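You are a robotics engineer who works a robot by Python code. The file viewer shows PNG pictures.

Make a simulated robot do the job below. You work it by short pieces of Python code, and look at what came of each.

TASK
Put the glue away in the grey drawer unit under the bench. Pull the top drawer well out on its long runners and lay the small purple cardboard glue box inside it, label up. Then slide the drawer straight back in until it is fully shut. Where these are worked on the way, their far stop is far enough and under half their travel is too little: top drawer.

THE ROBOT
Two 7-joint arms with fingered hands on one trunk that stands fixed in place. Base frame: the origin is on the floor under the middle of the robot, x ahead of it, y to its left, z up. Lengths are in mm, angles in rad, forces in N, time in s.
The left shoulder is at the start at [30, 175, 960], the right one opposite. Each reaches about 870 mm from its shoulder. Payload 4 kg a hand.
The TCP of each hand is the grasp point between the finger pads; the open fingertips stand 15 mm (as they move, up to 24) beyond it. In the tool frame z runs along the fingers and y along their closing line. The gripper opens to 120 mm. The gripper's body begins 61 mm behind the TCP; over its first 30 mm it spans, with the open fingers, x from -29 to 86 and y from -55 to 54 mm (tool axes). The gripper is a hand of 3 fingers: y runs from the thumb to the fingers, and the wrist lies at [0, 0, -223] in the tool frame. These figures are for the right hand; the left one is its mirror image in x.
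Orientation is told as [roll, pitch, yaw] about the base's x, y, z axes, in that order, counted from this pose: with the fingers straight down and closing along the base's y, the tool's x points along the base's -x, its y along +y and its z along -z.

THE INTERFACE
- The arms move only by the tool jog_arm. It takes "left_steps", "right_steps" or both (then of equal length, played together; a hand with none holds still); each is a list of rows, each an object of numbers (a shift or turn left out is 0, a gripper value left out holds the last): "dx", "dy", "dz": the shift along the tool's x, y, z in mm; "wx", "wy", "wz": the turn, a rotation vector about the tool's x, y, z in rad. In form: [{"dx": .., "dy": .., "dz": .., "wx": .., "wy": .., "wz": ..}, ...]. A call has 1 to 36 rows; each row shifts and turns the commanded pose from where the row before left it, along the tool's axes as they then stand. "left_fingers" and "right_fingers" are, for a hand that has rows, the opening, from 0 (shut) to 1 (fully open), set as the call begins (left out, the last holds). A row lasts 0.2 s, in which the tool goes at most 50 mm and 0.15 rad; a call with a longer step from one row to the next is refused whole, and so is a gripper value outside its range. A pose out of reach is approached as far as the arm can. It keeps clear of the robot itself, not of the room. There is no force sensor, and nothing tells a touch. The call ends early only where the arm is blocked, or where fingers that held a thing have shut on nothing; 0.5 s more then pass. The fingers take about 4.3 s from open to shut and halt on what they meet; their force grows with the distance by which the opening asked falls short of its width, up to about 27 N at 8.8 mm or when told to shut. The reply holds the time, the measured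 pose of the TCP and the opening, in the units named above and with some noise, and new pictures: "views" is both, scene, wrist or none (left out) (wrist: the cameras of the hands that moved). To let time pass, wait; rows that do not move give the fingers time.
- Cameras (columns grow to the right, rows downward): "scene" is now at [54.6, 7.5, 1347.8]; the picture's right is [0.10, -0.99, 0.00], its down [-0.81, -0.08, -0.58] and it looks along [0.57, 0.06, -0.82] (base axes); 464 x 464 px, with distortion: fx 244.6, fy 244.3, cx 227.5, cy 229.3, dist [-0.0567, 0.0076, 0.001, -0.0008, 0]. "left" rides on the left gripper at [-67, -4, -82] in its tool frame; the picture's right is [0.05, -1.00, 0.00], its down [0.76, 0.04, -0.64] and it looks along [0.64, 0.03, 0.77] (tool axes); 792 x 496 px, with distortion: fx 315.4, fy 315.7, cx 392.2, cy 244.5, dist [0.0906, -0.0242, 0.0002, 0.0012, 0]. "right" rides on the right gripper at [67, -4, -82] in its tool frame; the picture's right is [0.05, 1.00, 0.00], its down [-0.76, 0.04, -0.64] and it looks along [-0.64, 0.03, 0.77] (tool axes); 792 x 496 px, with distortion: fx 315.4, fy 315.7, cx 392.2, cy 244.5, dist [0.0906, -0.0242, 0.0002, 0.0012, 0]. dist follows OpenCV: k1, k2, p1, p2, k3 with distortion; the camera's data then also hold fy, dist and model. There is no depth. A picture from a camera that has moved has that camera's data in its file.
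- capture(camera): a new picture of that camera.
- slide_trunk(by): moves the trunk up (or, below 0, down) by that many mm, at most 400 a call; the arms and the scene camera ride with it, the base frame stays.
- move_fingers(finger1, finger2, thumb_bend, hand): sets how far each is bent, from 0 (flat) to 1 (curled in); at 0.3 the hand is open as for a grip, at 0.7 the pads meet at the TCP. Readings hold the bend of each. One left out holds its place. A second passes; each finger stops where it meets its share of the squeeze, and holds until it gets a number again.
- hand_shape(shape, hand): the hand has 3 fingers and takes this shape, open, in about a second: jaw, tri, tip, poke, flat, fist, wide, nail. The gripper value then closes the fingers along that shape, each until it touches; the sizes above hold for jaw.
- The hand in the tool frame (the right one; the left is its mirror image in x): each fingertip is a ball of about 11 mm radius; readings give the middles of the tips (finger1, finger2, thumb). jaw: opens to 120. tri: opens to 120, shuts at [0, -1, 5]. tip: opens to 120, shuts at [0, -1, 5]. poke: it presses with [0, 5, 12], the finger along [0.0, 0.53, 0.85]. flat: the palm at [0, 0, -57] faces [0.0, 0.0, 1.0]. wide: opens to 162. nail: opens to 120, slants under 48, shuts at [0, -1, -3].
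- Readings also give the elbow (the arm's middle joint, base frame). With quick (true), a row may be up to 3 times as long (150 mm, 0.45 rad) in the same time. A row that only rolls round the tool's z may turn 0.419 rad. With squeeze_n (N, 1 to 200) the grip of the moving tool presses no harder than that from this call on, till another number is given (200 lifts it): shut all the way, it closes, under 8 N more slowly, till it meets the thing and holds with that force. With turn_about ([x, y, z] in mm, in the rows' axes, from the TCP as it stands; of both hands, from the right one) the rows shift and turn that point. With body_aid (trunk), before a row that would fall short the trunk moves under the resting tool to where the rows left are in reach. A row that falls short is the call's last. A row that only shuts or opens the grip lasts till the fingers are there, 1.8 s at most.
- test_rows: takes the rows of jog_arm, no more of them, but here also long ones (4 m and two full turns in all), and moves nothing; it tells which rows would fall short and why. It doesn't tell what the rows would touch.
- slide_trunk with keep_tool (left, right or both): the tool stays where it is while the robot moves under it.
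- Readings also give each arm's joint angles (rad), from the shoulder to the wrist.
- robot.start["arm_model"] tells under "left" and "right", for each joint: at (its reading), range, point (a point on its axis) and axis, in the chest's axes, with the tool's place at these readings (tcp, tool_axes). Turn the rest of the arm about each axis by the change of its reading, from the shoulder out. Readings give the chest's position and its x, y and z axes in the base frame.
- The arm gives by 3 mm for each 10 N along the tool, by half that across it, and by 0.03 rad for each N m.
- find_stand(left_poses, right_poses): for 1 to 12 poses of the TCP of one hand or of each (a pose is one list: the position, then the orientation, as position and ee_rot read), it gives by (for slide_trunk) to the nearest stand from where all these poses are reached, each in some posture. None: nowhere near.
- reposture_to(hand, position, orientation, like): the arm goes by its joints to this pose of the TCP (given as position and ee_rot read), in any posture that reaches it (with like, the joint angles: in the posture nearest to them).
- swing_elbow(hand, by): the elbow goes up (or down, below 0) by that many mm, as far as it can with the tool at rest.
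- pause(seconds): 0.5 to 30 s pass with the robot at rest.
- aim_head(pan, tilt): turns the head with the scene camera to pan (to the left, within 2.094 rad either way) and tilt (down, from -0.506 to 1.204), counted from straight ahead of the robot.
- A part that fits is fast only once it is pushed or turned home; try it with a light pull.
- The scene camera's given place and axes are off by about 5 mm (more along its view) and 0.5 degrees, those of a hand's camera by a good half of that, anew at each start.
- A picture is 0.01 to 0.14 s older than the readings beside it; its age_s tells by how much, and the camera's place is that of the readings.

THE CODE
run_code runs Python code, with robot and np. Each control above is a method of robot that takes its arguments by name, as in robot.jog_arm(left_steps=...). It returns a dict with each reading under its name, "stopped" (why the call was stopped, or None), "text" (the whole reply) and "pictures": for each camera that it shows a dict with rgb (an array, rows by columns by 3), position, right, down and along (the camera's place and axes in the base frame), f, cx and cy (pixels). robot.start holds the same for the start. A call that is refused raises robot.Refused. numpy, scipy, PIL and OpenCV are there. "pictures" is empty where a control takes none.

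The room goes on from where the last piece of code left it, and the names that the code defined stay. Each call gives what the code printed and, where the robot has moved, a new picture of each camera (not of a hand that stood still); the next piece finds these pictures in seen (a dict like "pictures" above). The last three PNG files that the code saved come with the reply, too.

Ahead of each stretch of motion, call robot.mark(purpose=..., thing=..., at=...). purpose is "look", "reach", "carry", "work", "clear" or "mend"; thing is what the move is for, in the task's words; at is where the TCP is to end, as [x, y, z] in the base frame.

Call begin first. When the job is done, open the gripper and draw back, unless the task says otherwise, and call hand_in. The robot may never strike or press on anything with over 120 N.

Request:
begin()

```text
The code runs in /workdir/runs/start0.
time: 0.0
left_position: [553.3, 285.1, 999.6]
left_ee_rot: [0.001, 0.001, 0.0]
left_finger_gap: 120.0
left_shape: jaw
left_bend: [0.3, 0.3, 0.3]
left_fingertips: [[-15.3, 71.6, 5.0], [15.9, 71.7, 5.3], [0.1, -72.4, 4.0]]
left_joint angles: [-0.065, 0.595, -0.171, 1.005, -0.255, 1.522, 1.504]
left_elbow: [244.4, 255.6, 1205.2]
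right_position: [509.4, -78.7, 982.8]
right_ee_rot: [0.0, -0.002, 0.0]
right_finger_gap: 120.1
right_shape: jaw
right_bend: [0.3, 0.3, 0.3]
right_fingertips: [[14.8, 70.2, 5.0], [-14.9, 70.1, 5.3], [-0.2, -71.9, 3.0]]
right_joint angles: [-0.267, 0.565, 0.127, 1.335, -0.4, 1.395, -1.091]
right_elbow: [232.1, -207.1, 1225.1]
trunk travel left (down, up): [-22.0, 518.0]
chest position: [-0.4, -0.3, 960.5]
chest axes: [[1.0, 0.0002, -0.0004], [-0.0002, 1.0, 0.0], [0.0004, 0.0, 1.0]]
head pan, tilt: [0.101, 0.956]
at 0 s; pictures: scene, right, left
```

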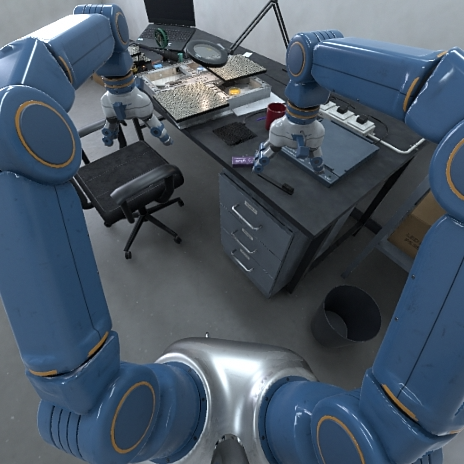

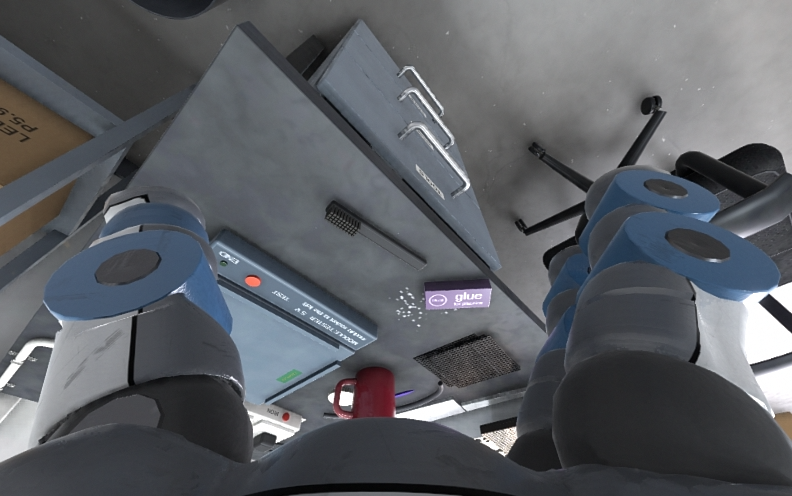

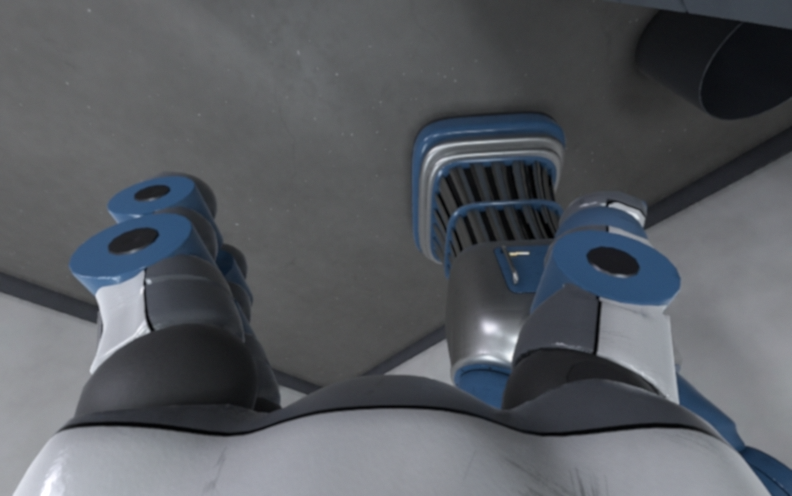

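```python
import json, cv2
from PIL import Image
S=robot.start
print(S.keys())
for k,v in S['pictures'].items():
    print(k,{a:b for a,b in v.items() if a!='rgb'})
print(json.dumps(S['arm_model'],default=str))
def save(img,name,box=None,s=3):
    im=Image.fromarray(np.asarray(img).astype(np.uint8))
    if box: im=im.crop(box)
    im=im.resize((int(im.width*s),int(im.height*s)),Image.BICUBIC); im.save(name)
P0=S['pictures']
save(P0['scene']['rgb'],'a.png',(170,110,370,310),5)
save(P0['right']['rgb'],'b.png',(280,0,560,340),4)
save(P0['scene']['rgb'],'c.png',None,2.5)
```

```text
dict_keys(['stopped', 'text', 'time', 'left_position', 'left_ee_rot', 'left_finger_gap', 'left_shape', 'left_bend', 'left_fingertips', 'left_joint angles', 'left_elbow', 'right_position', 'right_ee_rot', 'right_finger_gap', 'right_shape', 'right_bend', 'right_fingertips', 'right_joint angles', 'right_elbow', 'trunk travel left (down, up)', 'chest position', 'chest axes', 'head pan, tilt', 'pictures', 'arm_model'])
scene {'position': array([  54.6,    7.5, 1347.8]), 'right': array([ 0.1013, -0.9949,  0.    ]), 'down': array([-0.813 , -0.0828, -0.5763]), 'along': array([ 0.5734,  0.0584, -0.8172]), 'f': 244.6, 'cx': 227.5, 'cy': 229.3, 'fy': 244.3, 'dist': array([-0.0567,  0.0076,  0.001 , -0.0008,  0.    ]), 'model': 'radial', 'age_s': 0.081}
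right {'position': array([ 442.4,  -83.4, 1064. ]), 'right': array([-5.460e-02,  9.985e-01,  6.000e-04]), 'down': array([0.7644, 0.0415, 0.6435]), 'along': array([ 0.6425,  0.0356, -0.7655]), 'f': 315.4, 'cx': 392.2, 'cy': 244.5, 'fy': 315.7, 'dist': array([ 0.0906, -0.0242,  0.0002,  0.0012,  0.    ]), 'model': 'radial', 'age_s': 0.085}
left {'position': array([ 621.4,  279.9, 1081.7]), 'right': array([-5.320e-02, -9.986e-01,  2.000e-04]), 'down': array([-0.7637,  0.0409,  0.6442]), 'along': array([-0.6433,  0.0341, -0.7648]), 'f': 315.4, 'cx': 392.2, 'cy': 244.5, 'fy': 315.7, 'dist': array([ 0.0906, -0.0242,  0.0002,  0.0012,  0.    ]), 'model': 'radial', 'age_s': 0.093}
{"left": {"at": [-0.06405, 0.59568, -0.17034, 1.00461, -0.25412, 1.5221, 1.50395], "range": [[-2.25147, 2.25147], [-1.46608, 2.05949], [-2.56563, 2.56563], [0.03491, 2.56563], [-2.86234, 2.86234], [-2.00713, 2.00713], [-3.00197, 3.00197]], "point": [[29.6, 120.1, -150.1], [29.6, 175.0, 0.2], [85.4, 200.0, 79.1], [245.5, 255.3, 243.1], [344.5, 271.0, 273.1], [552.7, 285.0, 263.1], [552.8, 285.0, 193.1]], "axis": [[-0.0004, 0.3429, 0.9394], [0.0642, 0.9375, -0.3421], [-0.5596, -0.2501, -0.7902], [-0.0768, 0.9649, -0.251], [-0.9966, -0.0668, 0.0481], [-0.0669, 0.9978, 0.0001], [-0.0007, -0.0001, 1.0]], "slides": [false, false, false, false, false, false, false], "tcp": [552.9, 285.0, 40.5], "tool_axes": [[-1.0, -0.0002, -0.0007], [-0.0002, 1.0, 0.0001], [0.0007, 0.0001, -1.0]]}, "right": {"at": [-0.26756, 0.56601, 0.12689, 1.33553, -0.39916, 1.39434, -1.09066], "range": [[-2.25147, 2.25147], [-1.46608, 2.05949], [-2.56563, 2.56563], [0.03491, 2.56563], [-2.86234, 2.86234], [-2.00713, 2.00713], [-3.00197, 3.00197]], "point": [[29.6, -120.2, -150.1], [29.6, -175.0, 0.2], [81.2, -190.6, 84.2], [229.4, -208.9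, 266.6], [326.9, -173.9, 282.1], [509.3, -78.9, 245.5], [509.4, -78.9, 175.5]], "axis": [[0.0004, 0.3429, -0.9394], [-0.2645, 0.9059, 0.3306], [0.5168, -0.1563, 0.8418], [-0.3654, 0.8489, 0.3819], [0.8734, 0.4546, -0.1749], [-0.4618, 0.887, -0.0007], [0.0008, -0.0004, -1.0]], "slides": [false, false, false, false, false, false, false], "tcp": [509.5, -79.0, 22.9], "tool_axes": [[-1.0, 0.0001, -0.0008], [0.0001, 1.0, -0.0004], [0.0008, -0.0004, -1.0]]}}
at 0 s; pictures: a.png, b.png, c.png
```

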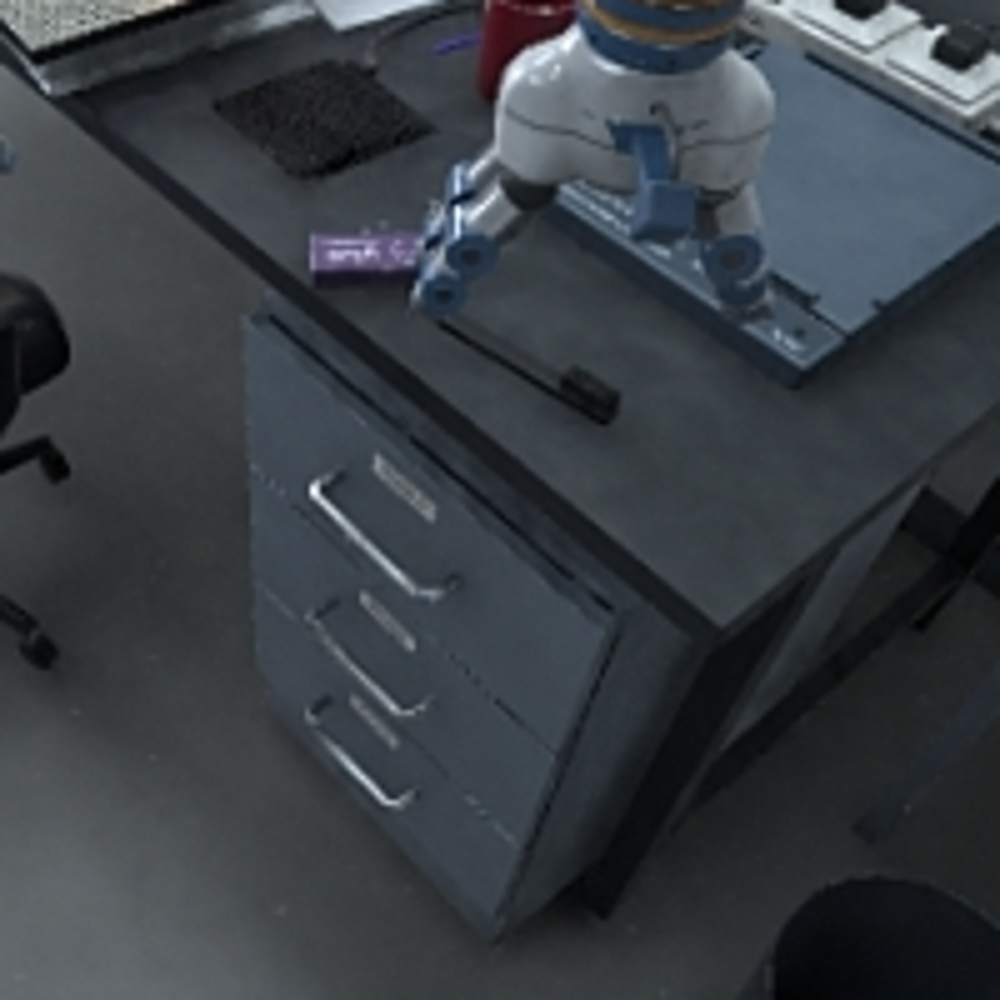

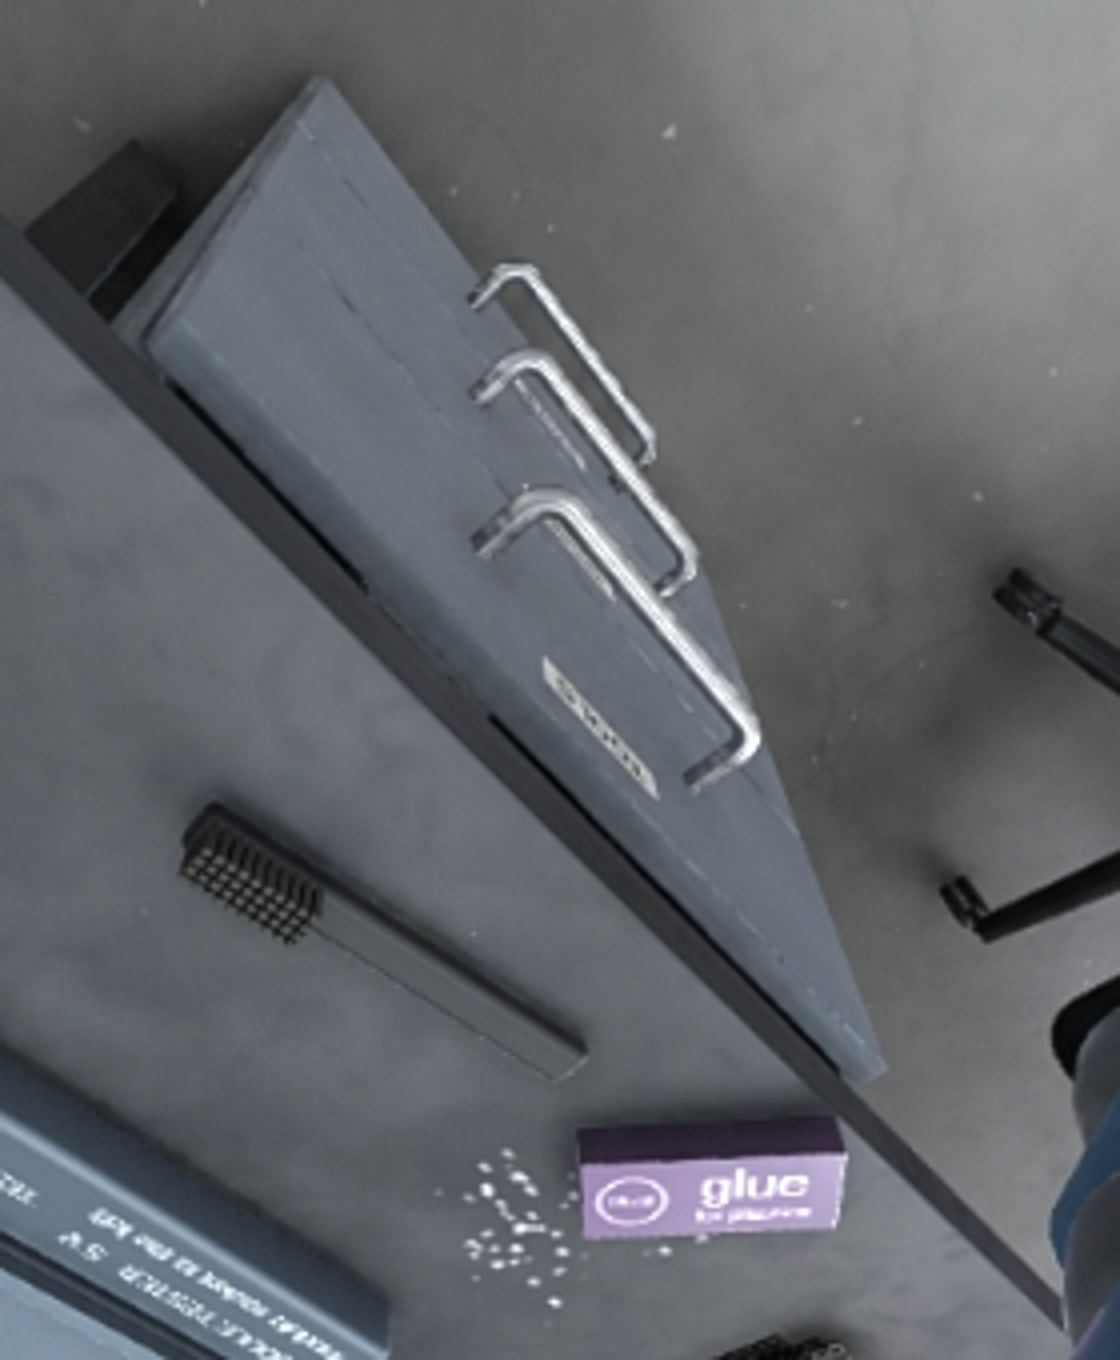

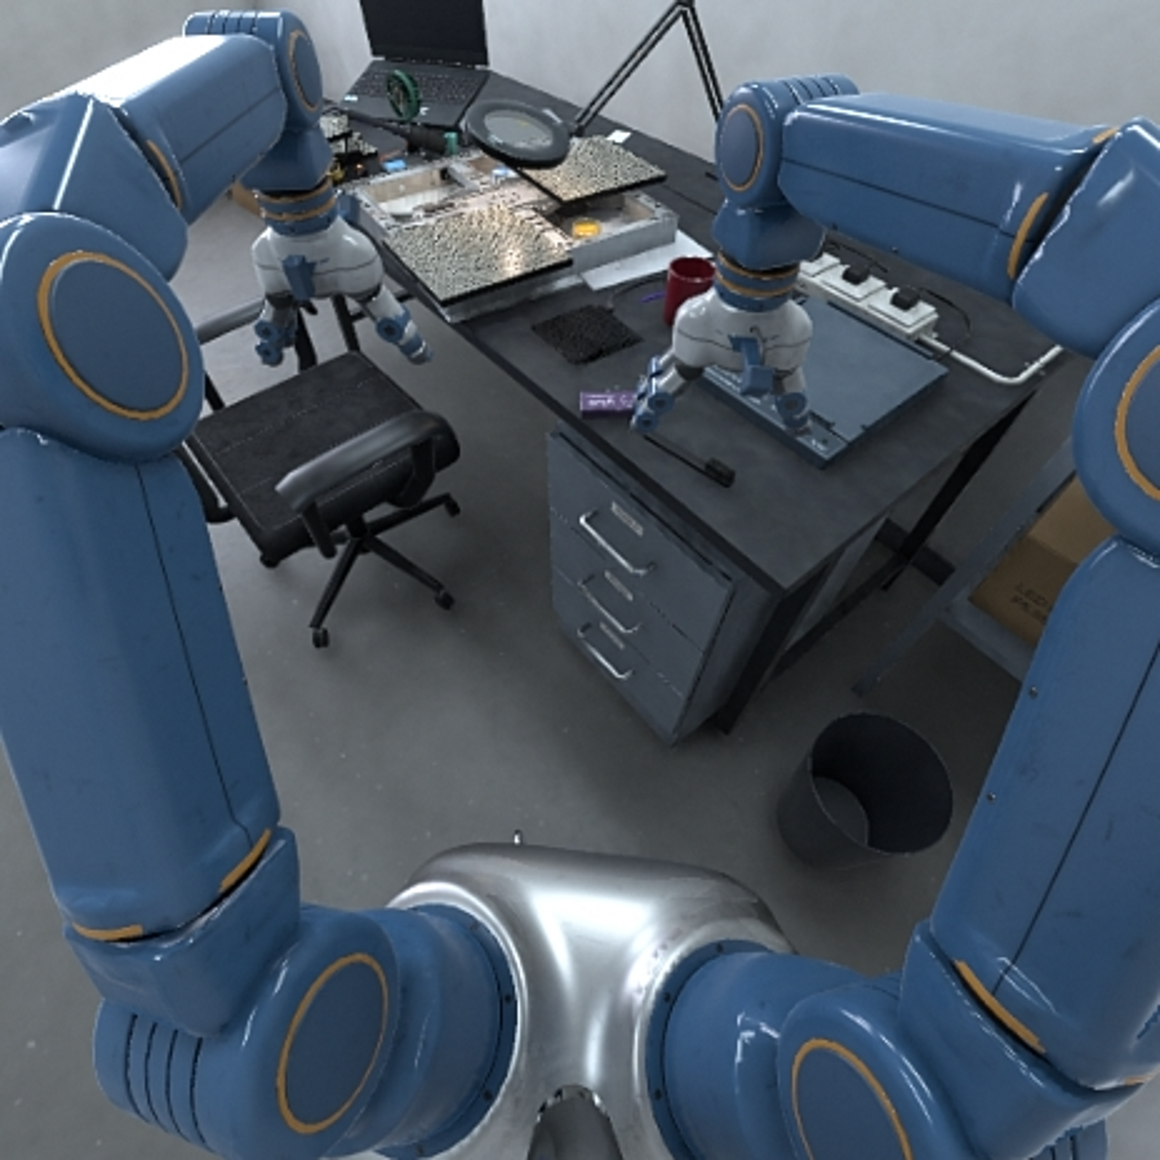

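```python
def K(p): return np.array([[p['f'],0,p['cx']],[0,p['fy'],p['cy']],[0,0,1.]])
def ray(p,uv):
    n=cv2.undistortPoints(np.array([[uv]],float),K(p),np.array(p['dist'],float))[0,0]
    d=n[0]*np.array(p['right'])+n[1]*np.array(p['down'])+np.array(p['along'])
    return np.array(p['position'],float),d/np.linalg.norm(d)
def proj(p,X):
    X=np.atleast_2d(X).astype(float)-p['position']
    c=np.stack([X@p['right'],X@p['down'],X@p['along']],1)
    return cv2.projectPoints(c,np.zeros(3),np.zeros(3),K(p),np.array(p['dist'],float))[0][:,0]
def tri(*obs):
    A=np.zeros((3,3));b=np.zeros(3);rs=[ray(p,uv) for p,uv in obs]
    for o,d in rs:
        M=np.eye(3)-np.outer(d,d);A+=M;b+=M@o
    X=np.linalg.solve(A,b)
    return X.round(1),[round(float(np.linalg.norm(np.cross(X-o,d))),1) for o,d in rs]
def onz(p,uv,z):
    o,d=ray(p,uv);return (o+d*(z-o[2])/d[2]).round(1)
def un(uv,o,s): return (o[0]+(uv[0]+.5)/s-.5,o[1]+(uv[1]+.5)/s-.5)
A=lambda u,v:un((u,v),(170,110),5);B=lambda u,v:un((u,v),(280,0),4)
sc,rc=P0['scene'],P0['right']
for n,a,b in [('footL',A(335,478),B(690,785)),('footR',A(453,582),B(480,548)),('barL',A(314,491),B(752,740)),('barR',A(428,597),B(556,498)),
 ('frontTL',A(245,318),B(885,1068)),('frontTR',A(612,617),B(175,315)),('botR',A(497,940),B(325,77)),('bench',A(722,628),(238,25)),
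 ('glueLnear',A(311,270),B(845,1152)),('glueLfar',A(311,235),B(836,1228)),('bar2L',A(310,618),B(692,565)),('bar2R',A(405,712),B(530,357)),('bar3L',A(308,716),B(650,447)),('bar3R',A(392,804),B(520,270)),('brush',A(612,420),B(215,803))]:
    print(n,tri((sc,a),(rc,b)))
```

```text
footL (array([740.1,  40.8, 559.3]), [3.8, 3.8])
footR (array([637.7, -62.4, 559.9]), [2.0, 2.0])
barL (array([700.6,  55.7, 587.1]), [3.9, 3.9])
barR (array([607.8, -39. , 580.9]), [5.1, 5.1])
frontTL (array([808.2, 121.3, 670.4]), [2.9, 2.9])
frontTR (array([ 535.5, -157.8,  672.4]), [3.4, 3.4])
botR (array([ 544.7, -167. ,   26.9]), [7.4, 7.4])
bench (array([ 486.3, -209.7,  739. ]), [1.2, 1.2])
glueLnear (array([746.2,  62.9, 776.7]), [3.4, 3.4])
glueLfar (array([774.6,  65.3, 785.1]), [3.4, 3.4])
bar2L (array([702.1,  57. , 399.9]), [3.8, 3.8])
bar2R (array([608.1, -37.8, 399.3]), [2.1, 2.1])
bar3L (array([701.6,  56.4, 214.4]), [3.4, 3.4])
bar3R (array([608.9, -37. , 212.2]), [4.4, 4.4])
brush (array([ 639.7, -144.7,  753.5]), [4.9, 4.9])
at 0 s; pictures: none, as the robot has not moved
```

```python
def avg(cam,n=6):
    ps=[robot.capture(camera=cam)['pictures'][cam] for i in range(n)]
    p=dict(ps[0]); p['rgb']=np.mean([q['rgb'].astype(float) for q in ps],0)
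    for k in ['position','right','down','along']: p[k]=np.mean([q[k] for q in ps],0)
    return p
sc=avg('scene'); rc=avg('right')
def gam(im,g=0.6): return 255*(np.asarray(im)/255.)**g
save(gam(rc['rgb'],.8),'a.png',(410,265,510,325),10)
save(gam(sc['rgb'],.7),'b.png',(220,145,270,180),20)
save(gam(sc['rgb'],.6),'c.png',(60,50,240,270),5)
print(rc['position'],sc['position'])
print('left cam in scene',proj(sc,P0['left']['position']))
for n,uv,z in [('castor1',(178,241),25),('castor2',(128,255),25),('castor3',(181,202),25),('arm front',(175,168),650),('arm back',(113,197),650),('seat corner',(183,180),450),('seat c2',(108,222),450),('bin',(347,313),280)]:
    print(n,onz(sc,uv,z))
```

```text
[ 442.4  -83.4 1064. ] [  54.6    7.5 1347.8]
left cam in scene [[136.34374712  88.90405463]]
castor1 [859.2 408.6  25. ]
castor2 [725.8 697.2  25. ]
castor3 [1188.7  459.7   25. ]
arm front [841.  313.1 650. ]
arm back [653.  517.8 650. ]
seat corner [977.2 336.8 450. ]
seat c2 [670.  628.5 450. ]
bin [ 411.1 -482.   280. ]
at 0 s; pictures: a.png, b.png, c.png
```

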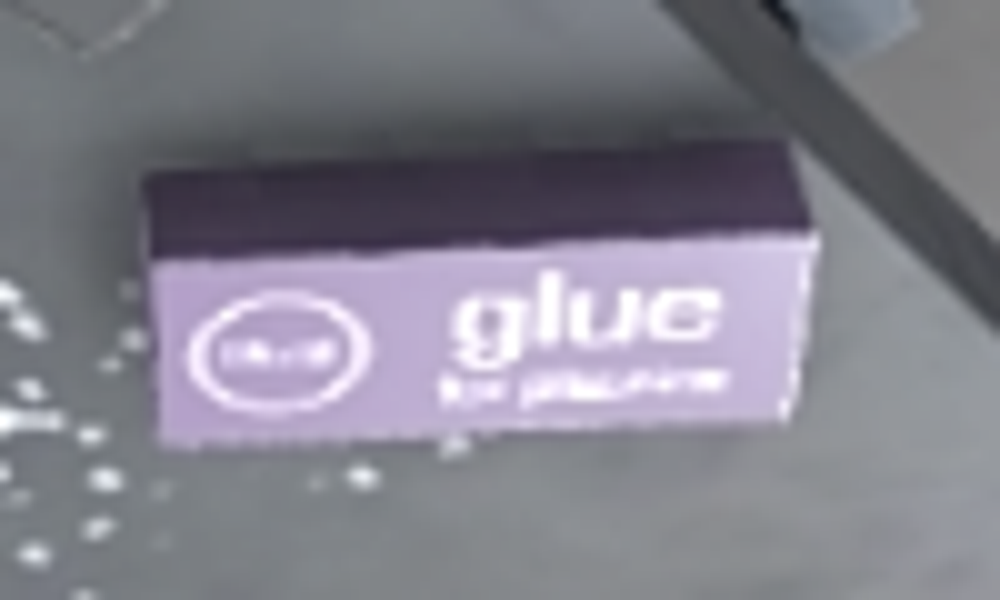

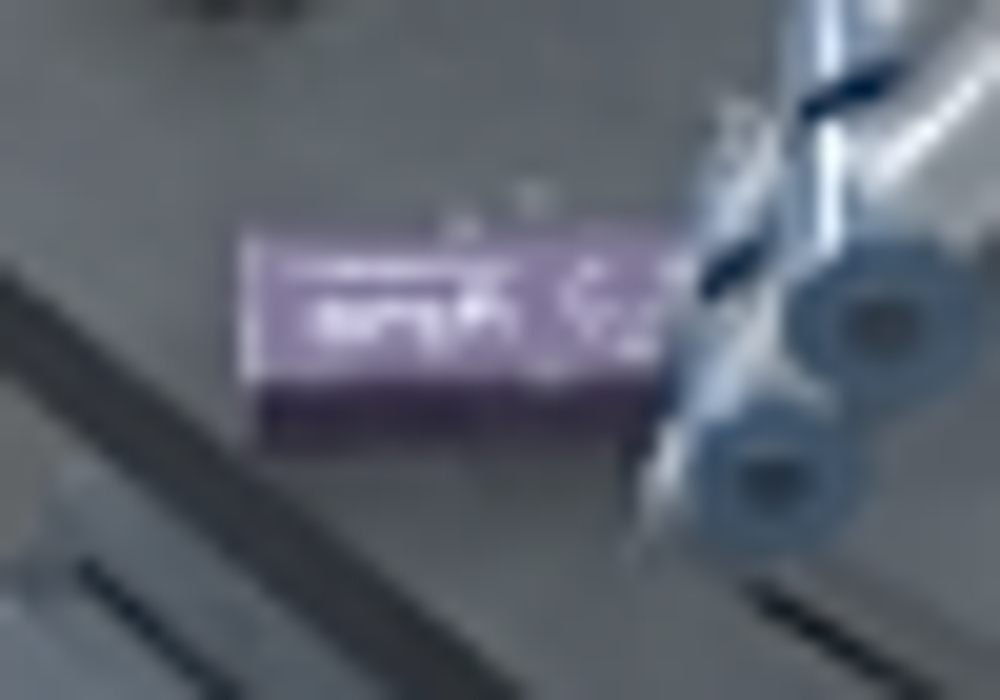

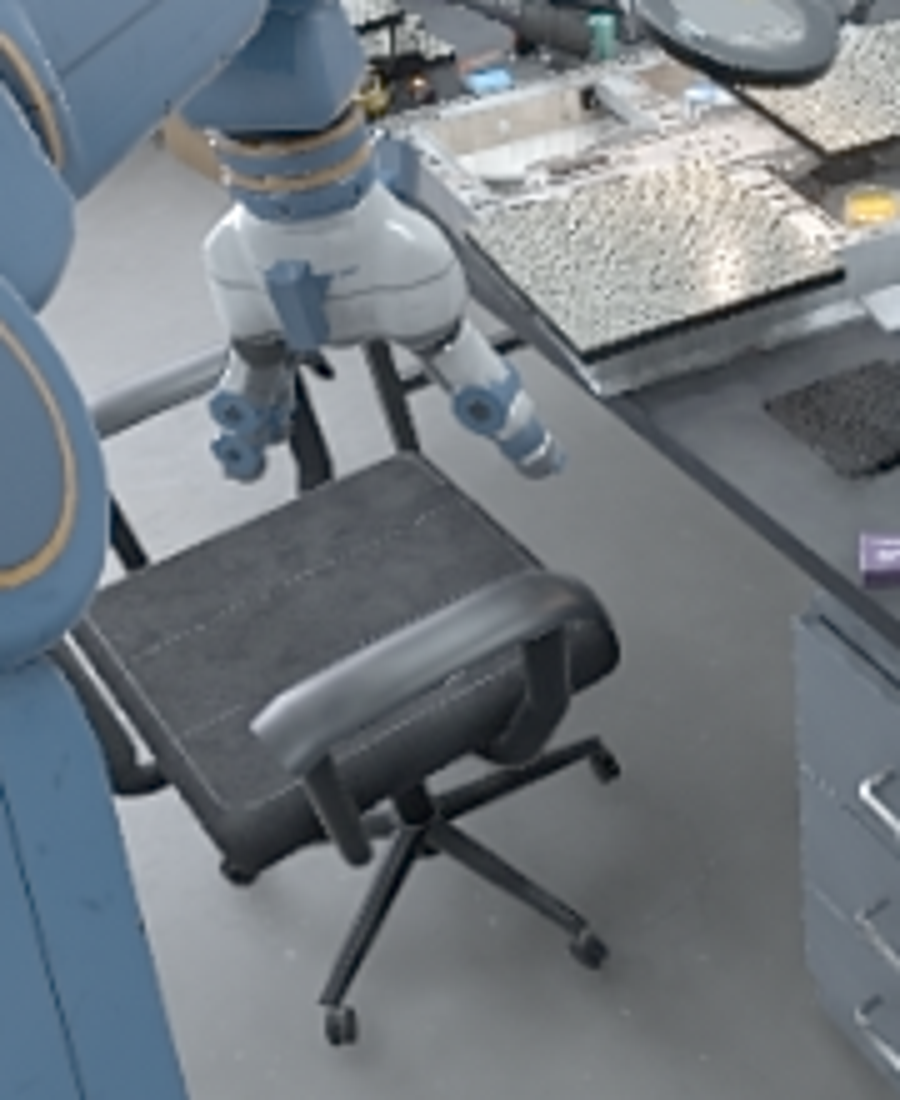

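```python
A2=lambda u,v:un((u,v),(220,145),20);B2=lambda u,v:un((u,v),(410,265),10)
print(tri((sc,A2(243,383)),(rc,B2(818,230))),tri((sc,A2(243,235)),(rc,B2(790,422))),tri((sc,A2(255,452)),(rc,B2(793,140))))
print('speck',tri((sc,A2(535,198)),(rc,B2(362,476))))
for z in (770,778):
    c=[onz(rc,B2(*uv),z) for uv in [(818,230),(790,422),(162,445),(150,260)]]
    print(z,c,np.mean(c,0),[np.linalg.norm(c[i]-c[(i+1)%4]).round(1) for i in range(4)])
    for dz in (18,22,25): print('  ',dz,onz(rc,B2(793,140),z-dz),onz(rc,B2(143,175),z-dz))
from scipy.spatial.transform import Rotation as R
from scipy.optimize import least_squares
AM=S['arm_model']; CH=np.array(S['chest position'])
R0=np.diag([-1.,1,-1])
def rot_of(e): return R.from_euler('xyz',e).as_matrix()@R0
def eul_of(M): return R.from_matrix(M@R0.T).as_euler('xyz')
def fk(h,q,ch=None):
    ch=CH if ch is None else ch
    m=AM[h];T=np.eye(3);t=np.zeros(3);pts=[]
    for i in range(7):
        p=np.array(m['point'][i]);a=np.array(m['axis'][i]);a=a/np.linalg.norm(a)
        pts.append(T@p+t+ch)
        Ri=R.from_rotvec(a*(q[i]-m['at'][i])).as_matrix()
        t=t+T@(p-Ri@p);T=T@Ri
    return T@np.array(m['tcp'])+t+ch,T@np.array(m['tool_axes']).T,np.array(pts)
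def ik(h,p,M,q0):
    rg=np.array(AM[h]['range']);q0=np.array(q0)
    def f(q):
        a,b,_=fk(h,q);return np.r_[a-p,300*R.from_matrix(b@M.T).as_rotvec(),1.0*(q-q0)]
    s=least_squares(f,np.clip(q0,rg[:,0]+.051,rg[:,1]-.051),bounds=(rg[:,0]+.05,rg[:,1]-.05))
    return s.x,np.linalg.norm(s.fun[:6])
def rows_from(p,M,poses):
    rows=[]
    for p2,M2 in poses:
        d=M.T@(p2-p);w=R.from_matrix(M.T@M2).as_rotvec()
        rows.append(dict(zip(['dx','dy','dz','wx','wy','wz'],map(float,np.r_[d,w]))));p,M=p2,M2
    return rows
# edge directions
for z in (745,755):
    e=[onz(rc,uv,z) for uv in [(238,25),(545,332)]];d=e[1]-e[0];print('bench edge rc',e,np.degrees(np.arctan2(d[1],d[0])))
    e=[onz(sc,uv,z) for uv in [A(722,628),A(90,108)]];d=e[1]-e[0];print('bench edge sc',e,np.degrees(np.arctan2(d[1],d[0])))
e=[onz(rc,uv,672) for uv in [B(175,315),B(885,1068)]];d=e[1]-e[0];print(e,np.degrees(np.arctan2(d[1],d[0])))
e=[onz(sc,uv,672) for uv in [A(612,617),A(245,318)]];d=e[1]-e[0];print(e,np.degrees(np.arctan2(d[1],d[0])))
save(gam(sc['rgb'],.5),'a.png',(200,120,440,320),5)
save(gam(rc['rgb'],.7),'b.png',(200,0,580,420),3)
```

```text
(array([745.7,  63.3, 776.9]), [3.5, 3.5]) (array([776.6,  65.9, 784.3]), [2.9, 2.9]) (array([739.1,  60.6, 767. ]), [3.6, 3.6])
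speck (array([805.9,  14. , 773.7]), [2.6, 2.6])
770 [array([758.1,  68.9, 770. ]), array([798.4,  75.1, 770. ]), array([809.5, -14.1, 770. ]), array([769.7, -20.5, 770. ])] [783.925  27.35  770.   ] [np.float64(40.8), np.float64(89.9), np.float64(40.3), np.float64(90.1)]
   18 [759.3  70.2 752. ] [771.9 -19.8 752. ]
   22 [763.4  72.1 748. ] [776.1 -19.  748. ]
   25 [766.4  73.6 745. ] [779.3 -18.4 745. ]
778 [array([749.5,  64.8, 778. ]), array([788.7,  70.7, 778. ]), array([799.5, -15.9, 778. ]), array([760.8, -22.2, 778. ])] [774.625  24.35  778.   ] [np.float64(39.6), np.float64(87.3), np.float64(39.2), np.float64(87.7)]
   18 [751.2  66.2 760. ] [763.4 -21.4 760. ]
   22 [755.2  68.2 756. ] [767.7 -20.6 756. ]
   25 [758.3  69.7 753. ] [770.8 -20.  753. ]
bench edge rc [array([ 485.4, -206. ,  745. ]), array([886.4, 196. , 745. ])] 45.07135211692917
bench edge sc [array([ 482.4, -208.8,  745. ]), array([971.6, 272.2, 745. ])] 44.515755302707994
bench edge rc [array([ 484. , -202.2,  755. ]), array([872.5, 187.2, 755. ])] 45.06628895559025
bench edge sc [array([ 475.3, -205.2,  755. ]), array([956.4, 267.8, 755. ])] 44.51358907378899
[array([ 536. , -154.4,  672. ]), array([810.5, 122.5, 672. ])] 45.249381578668356
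[array([ 535.7, -161.4,  672. ]), array([802.2, 119.8, 672. ])] 46.537421591776564
at 0 s; pictures: a.png, b.png
```

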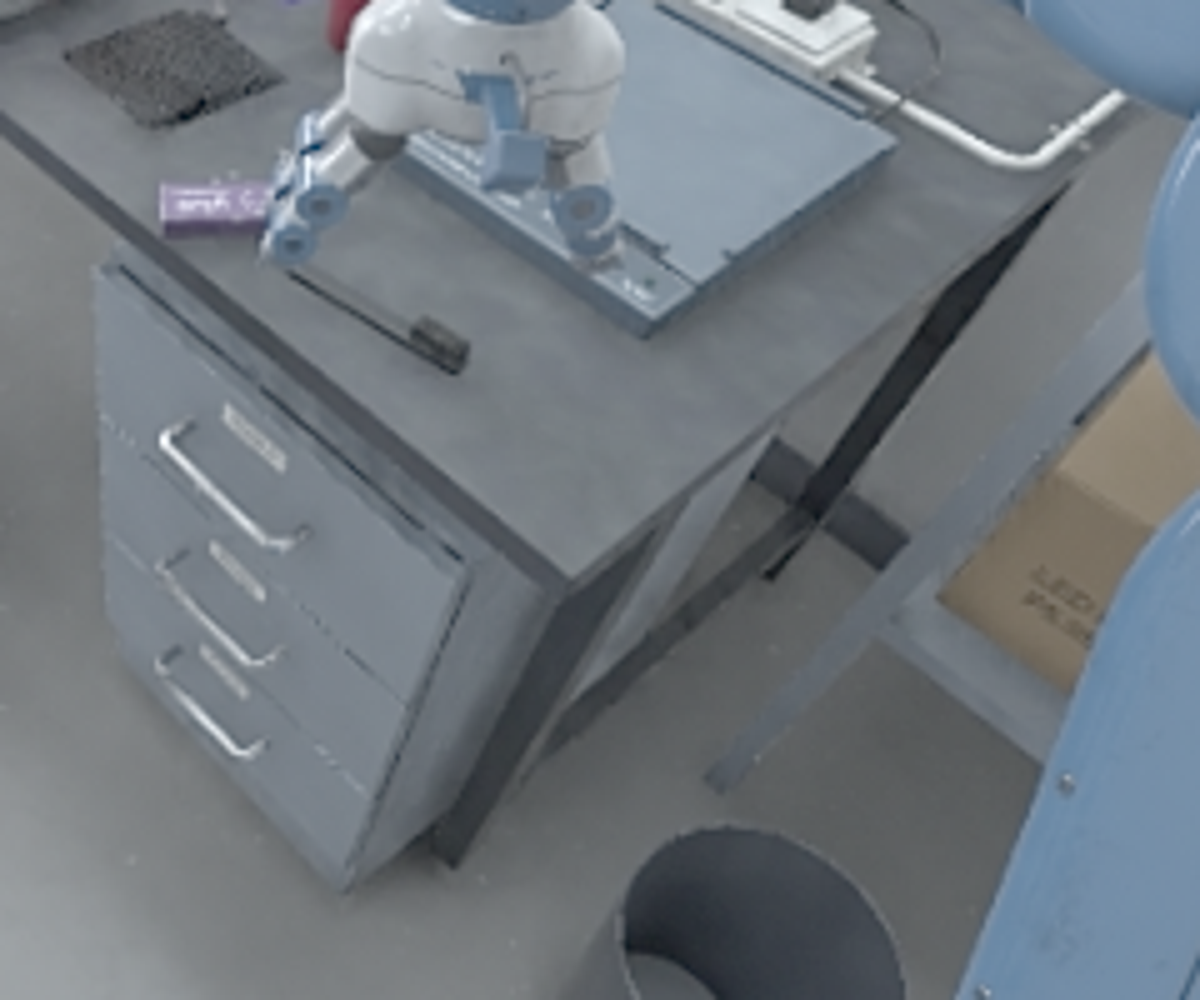

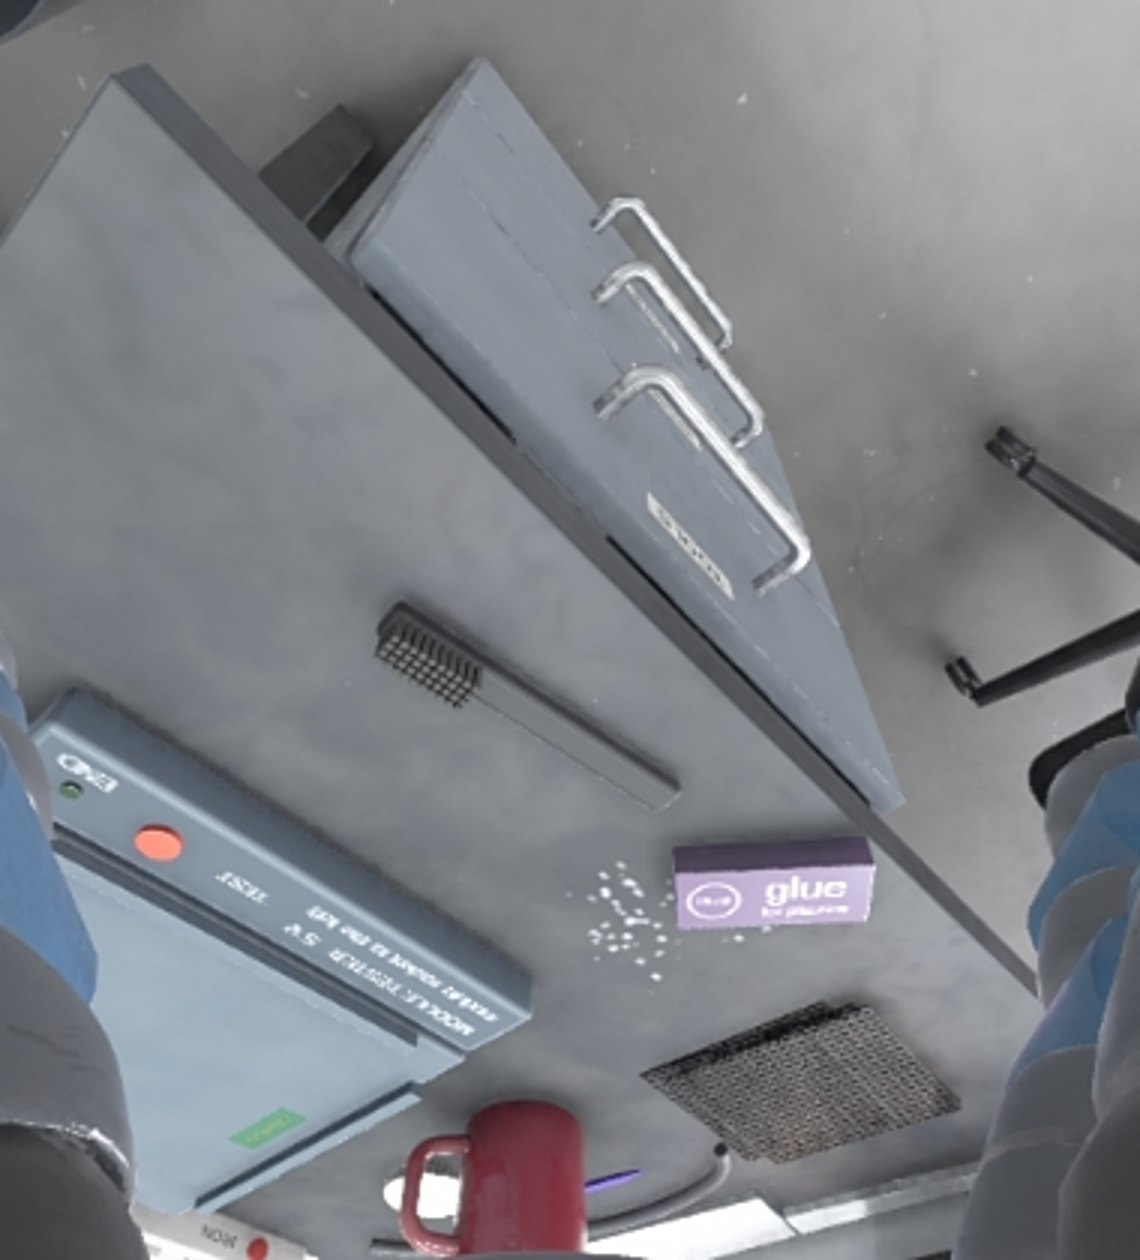

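```python
np.set_printoptions(precision=2,suppress=True,linewidth=160)
Z=np.array([0,0,1.])
a=np.radians(45.1); U=np.array([np.cos(a),np.sin(a),0]); N=np.array([-np.sin(a),np.cos(a),0])
H=np.array([654,9,583.])
def Mh(t,sg=-1,yaw=0):
    t=np.radians(t);z=-N*np.cos(t)-Z*np.sin(t);x=sg*U
    return R.from_rotvec(Z*np.radians(yaw)).as_matrix()@np.stack([x,np.cross(z,x),z],1)
for t in (15,25):
  for sg in (-1,1):
    q=np.array(S['left_joint angles'])
    for s in (100,0,100,200,300,400):
        q,e=ik('left',H+N*s,Mh(t,sg),q);print(t,sg,s,q,round(e,1),fk('left',q)[2][3].round())
def Mb(t,yaw,roll=0):
    return R.from_rotvec(Z*np.radians(yaw)).as_matrix()@R.from_rotvec([np.radians(roll),0,0]).as_matrix()@R.from_rotvec([0,-np.radians(t),0]).as_matrix()@R0
for t in (32,35,38,40,43):
    q,e=ik('right',np.array([782,26,775.]),Mb(t,10,5),S['right_joint angles']);print(t,q,e)
print('unit back', onz(sc,un((540,740),(200,120),5),20),onz(sc,un((345,890),(200,120),5),20))
```

```text
15 -1 100 [ 1.14  1.89  1.06  1.5  -0.28  0.12  1.17] 0.0 [188. 385. 754.]
15 -1 0 [ 0.83  1.99  1.17  1.19 -0.25  0.14  1.19] 0.0 [255. 310. 754.]
15 -1 100 [ 1.14  1.89  1.06  1.5  -0.28  0.12  1.17] 0.0 [188. 385. 754.]
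15 -1 200 [ 1.41  1.8   1.    1.7  -0.3   0.21  1.13] 0.0 [110. 434. 765.]
15 -1 300 [ 1.66  1.71  0.98  1.79 -0.31  0.37  1.08] 0.0 [ 30. 460. 785.]
15 -1 400 [ 1.87  1.64  0.99  1.78 -0.3   0.59  1.03] 0.0 [-39. 466. 811.]
15 1 100 [ 0.47  1.43  0.1   1.5  -1.24 -0.9  -0.1 ] 0.0 [330. 316. 920.]
15 1 0 [ 0.3   1.58  0.16  1.19 -1.22 -0.76  0.05] 0.0 [348. 250. 894.]
15 1 100 [ 0.46  1.43  0.1   1.5  -1.24 -0.9  -0.1 ] 0.0 [330. 316. 920.]
15 1 200 [ 0.61  1.33  0.01  1.7  -1.35 -1.04 -0.16] 0.0 [301. 369. 937.]
15 1 300 [ 0.76  1.26 -0.11  1.79 -1.51 -1.17 -0.16] 0.0 [265. 412. 946.]
15 1 400 [ 0.89  1.22 -0.23  1.78 -1.69 -1.31 -0.14] 0.0 [226. 445. 950.]
25 -1 100 [ 0.99  1.67  0.89  1.58 -0.34 -0.04  1.5 ] 0.0 [232. 401. 820.]
25 -1 0 [ 0.7   1.76  0.93  1.26 -0.29 -0.    1.55] 0.0 [294. 321. 817.]
25 -1 100 [ 0.99  1.67  0.89  1.58 -0.35 -0.04  1.5 ] 0.0 [232. 401. 820.]
25 -1 200 [ 1.28  1.6   0.89  1.78 -0.41  0.03  1.44] 0.0 [151. 455. 824.]
25 -1 300 [ 1.56  1.55  0.91  1.89 -0.44  0.19  1.35] 0.0 [ 60. 483. 833.]
25 -1 400 [ 1.82  1.5   0.95  1.9  -0.44  0.42  1.24] 0.0 [-24. 486. 849.]
25 1 100 [ 0.36  1.34  0.04  1.58 -1.13 -0.77 -0.08] 0.0 [340. 298. 960.]
25 1 0 [ 0.22  1.48  0.1   1.26 -1.15 -0.6   0.1 ] 0.0 [357. 237. 931.]
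25 1 100 [ 0.36  1.34  0.03  1.58 -1.13 -0.77 -0.08] 0.0 [341. 297. 960.]
25 1 200 [ 0.5   1.24 -0.05  1.78 -1.24 -0.91 -0.15] 0.0 [314. 350. 976.]
25 1 300 [ 0.65  1.17 -0.17  1.89 -1.41 -1.04 -0.17] 0.0 [281. 394. 984.]
25 1 400 [ 0.79  1.13 -0.29  1.9  -1.6  -1.17 -0.16] 0.0 [243. 431. 986.]
32 [-0.22  1.55  0.13  0.22 -0.47  0.88 -1.42] 13.80020044810148
35 [-0.22  1.56  0.12  0.23 -0.47  0.83 -1.41] 5.678942334951006
38 [-0.22  1.48  0.1   0.4  -0.51  0.7  -1.33] 0.042601653350502526
40 [-0.21  1.42  0.08  0.55 -0.56  0.59 -1.26] 0.017471371815243206
43 [-0.22  1.37  0.03  0.68 -0.6   0.46 -1.17] 0.008299907202192588
unit back [ 754.2 -406.4   20. ] [ 545.5 -173.    20. ]
at 0 s; pictures: none, as the robot has not moved
```

```python
last=S
def pose(h): return np.array(last[h+'_position'],float),rot_of(last[h+'_ee_rot'])
def ease(n):
    s=np.arange(1,n+1)/n; return 0.35*s+0.65*(3*s**2-2*s**3)
def path(p,M,p2,M2,n,via=None,rs=1.0):
    w=R.from_matrix(M.T@M2).as_rotvec();out=[]
    cp=[p]+([] if via is None else [np.array(v,float) for v in via])+[np.array(p2,float)]
    for s in ease(n):
        c=list(cp)
        while len(c)>1: c=[(1-s)*c[i]+s*c[i+1] for i in range(len(c)-1)]
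        out.append((c[0],M@R.from_rotvec(w*min(1,s/rs)).as_matrix()))
    return out
def show(r,hs=('left','right')):
    print('t',r['time'],'stopped',r['stopped'],'chest',r['chest position'])
    for h in hs: print(h,r[h+'_position'],r[h+'_ee_rot'],'gap',r[h+'_finger_gap'],r[h+'_bend'],r[h+'_fingertips'],r[h+'_joint angles'],r[h+'_elbow'])
ML=Mh(20)
p,M=pose('left'); pre=H-ML[:,2]*85
rows=rows_from(p,M,path(p,M,pre,ML,16,via=[pre-ML[:,2]*130+Z*40]))
t=robot.test_rows(left_steps=rows);print(t['text'])
```

```text
every row is in reach
left fingertips at the last pose, as now bent (base frame): [[595.0, 89.0, 544.0], [574.0, 68.0, 544.0], [617.0, 46.0, 679.0]]
at 0 s; pictures: scene
```

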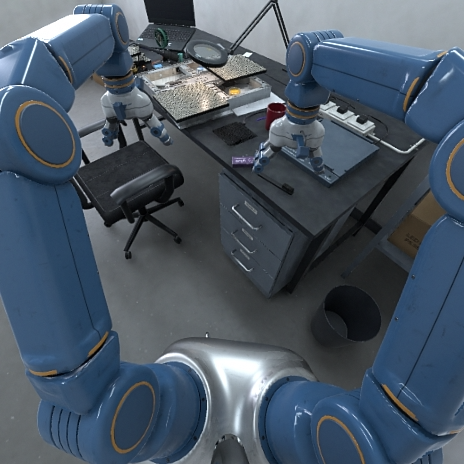

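```python
robot.mark(purpose='reach',thing='top drawer handle',at=H.tolist())
last=robot.jog_arm(left_steps=rows,left_fingers=0.38);show(last)
lc1=avg('left',4);rc1=avg('right',4);sc1=avg('scene',4)
print(proj(lc1,[H,H+U*65,H-U*65]))
save(gam(lc1['rgb'],.8),'a.png',(150,0,650,400),2.5)
save(gam(rc1['rgb'],.8),'b.png',(330,30,600,270),4)
```

```text
t 3.7 stopped None chest [-0.4, -0.2, 960.5]
left [598.2, 65.1, 610.5] [-1.228, -0.002, 0.786] gap 44.3 [0.55, 0.55, 0.55] [[-14.7, 32.7, 5.8], [16.0, 33.6, 5.0], [0.2, -33.9, 3.1]] [1.016, 1.73, 0.993, 1.581, 0.293, -0.016, 0.798] [228.3, 395.2, 802.9]
right [509.2, -78.6, 982.9] [0.0, -0.002, 0.0] gap 120.1 [0.3, 0.3, 0.3] [[14.8, 70.2, 5.0], [-14.9, 70.1, 5.3], [-0.2, -71.9, 3.0]] [-0.267, 0.565, 0.127, 1.335, -0.4, 1.395, -1.091] [232.1, -207.1, 1225.1]
[[389.88 139.46]
 [380.17 -28.2 ]
 [395.54 234.78]]
at 4 s; pictures: scene, left, a.png, b.png
```

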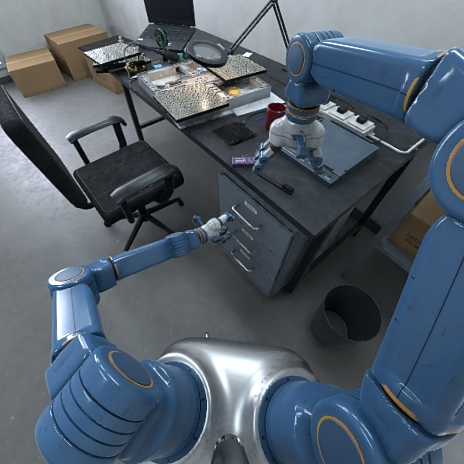

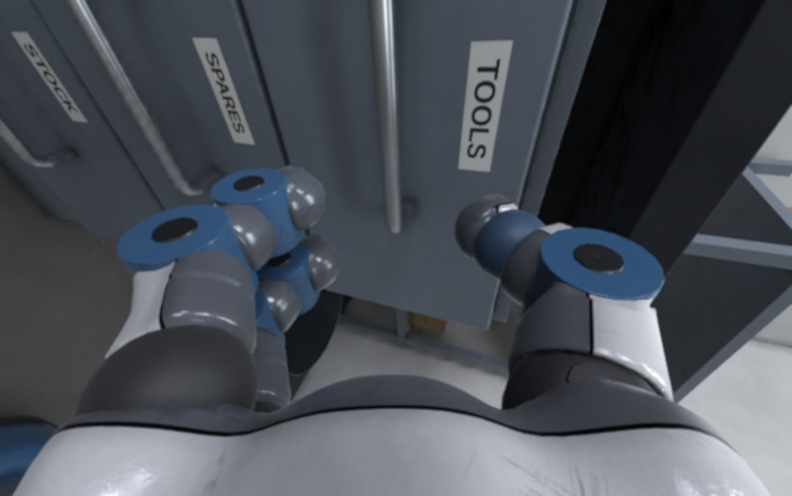

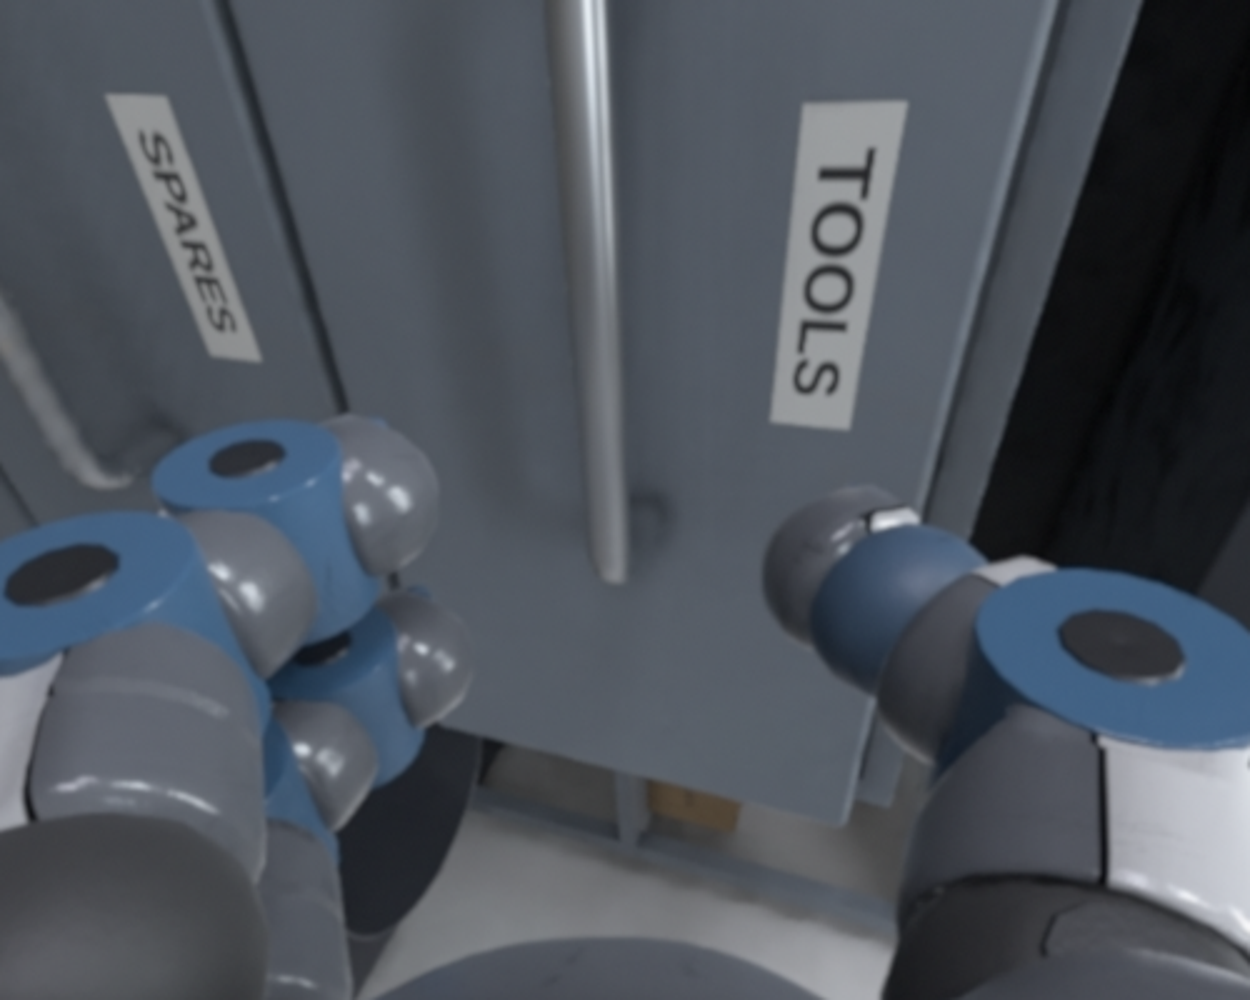

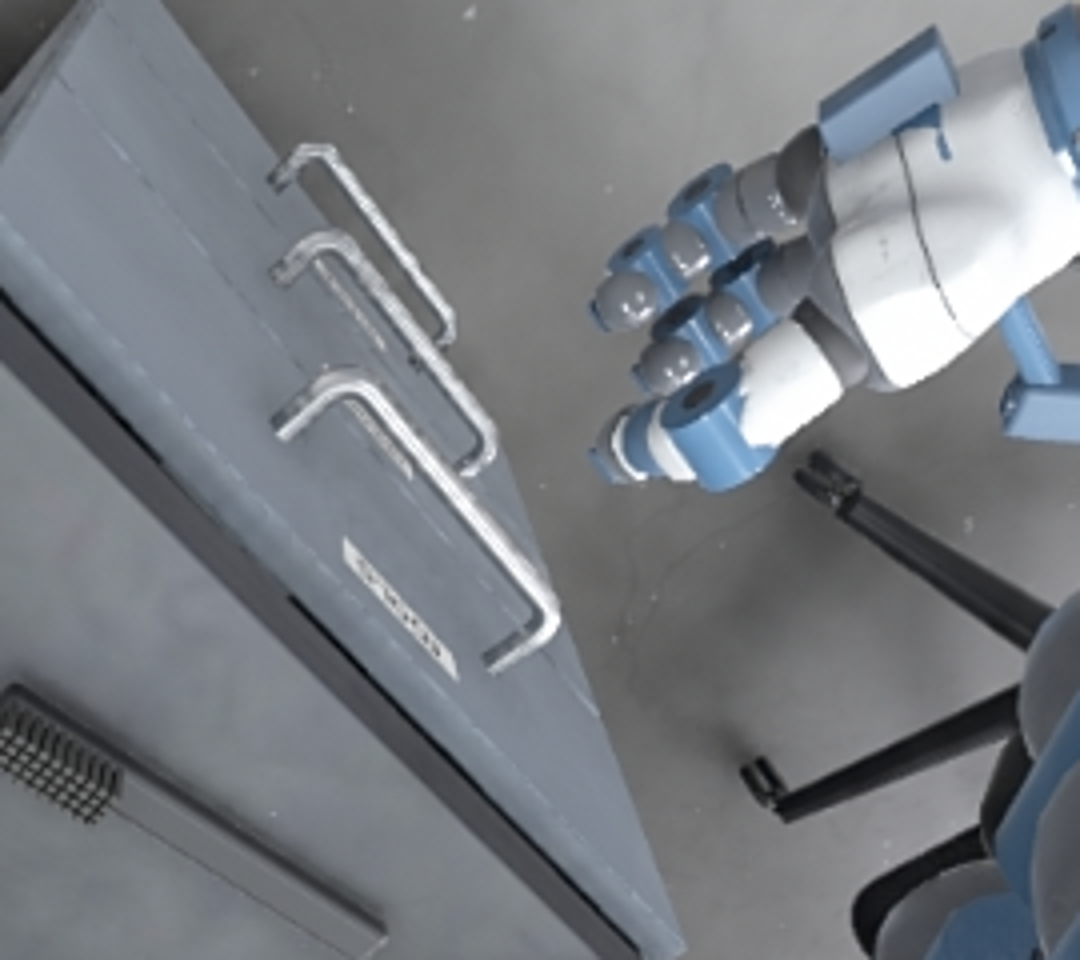

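```python
L1=lambda u,v:un((u,v),(150,0),2.5);R1=lambda u,v:un((u,v),(330,30),4)
def plane(p,a,b):
    o,d1=ray(p,a);_,d2=ray(p,b);n=np.cross(d1,d2);n/=np.linalg.norm(n);return n,n@o
n1,c1=plane(lc1,L1(580,0),L1(607,520));n2,c2=plane(rc1,R1(378,400),R1(535,585))
d=np.cross(n1,n2);d/=np.linalg.norm(d);print(d,np.degrees(np.arctan2(d[1],d[0])))
H2=np.linalg.solve(np.array([n1,n2,U]),[c1,c2,U@H]);print(H2)
def loc(X): X=np.array(X)-H2;return np.array([X@U,X@N,X[2]+H2[2]]).round(1)
for n,a,b in [('lab TL',L1(907,101),R1(459,681)),('lab BR',L1(771,422),R1(343,538)),('front TR',L1(845,824),B(175,315))]:
    X,e=tri((lc1,a),(rc1,b));print(n,X,e,loc(X))
p,M=pose('left');tips=np.array(last['left_fingertips'])@M.T+p
print((proj(rc1,tips)-[330,30]+.5)*4, (proj(lc1,tips)-[150,0]+.5)*2.5)
```

```text
[-0.7  -0.72 -0.01] -134.09691593085404
[652.03  10.97 583.52]
lab TL [704.4  13.2 635.4] [1.1, 1.1] [ 38.6 -35.5 635.4]
lab BR [657.1 -36.  615.4] [0.1, 0.1] [-29.7 -36.7 615.4]
front TR [ 542.5 -158.1  654.3] [2.6, 2.6] [-197.1  -41.8  654.3]
[[660.53 374.15]
 [619.69 307.24]
 [630.1  448.91]] [[329.84 486.45]
 [379.11 663.95]
 [841.86 571.13]]
at 4 s; pictures: none, as the robot has not moved
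```

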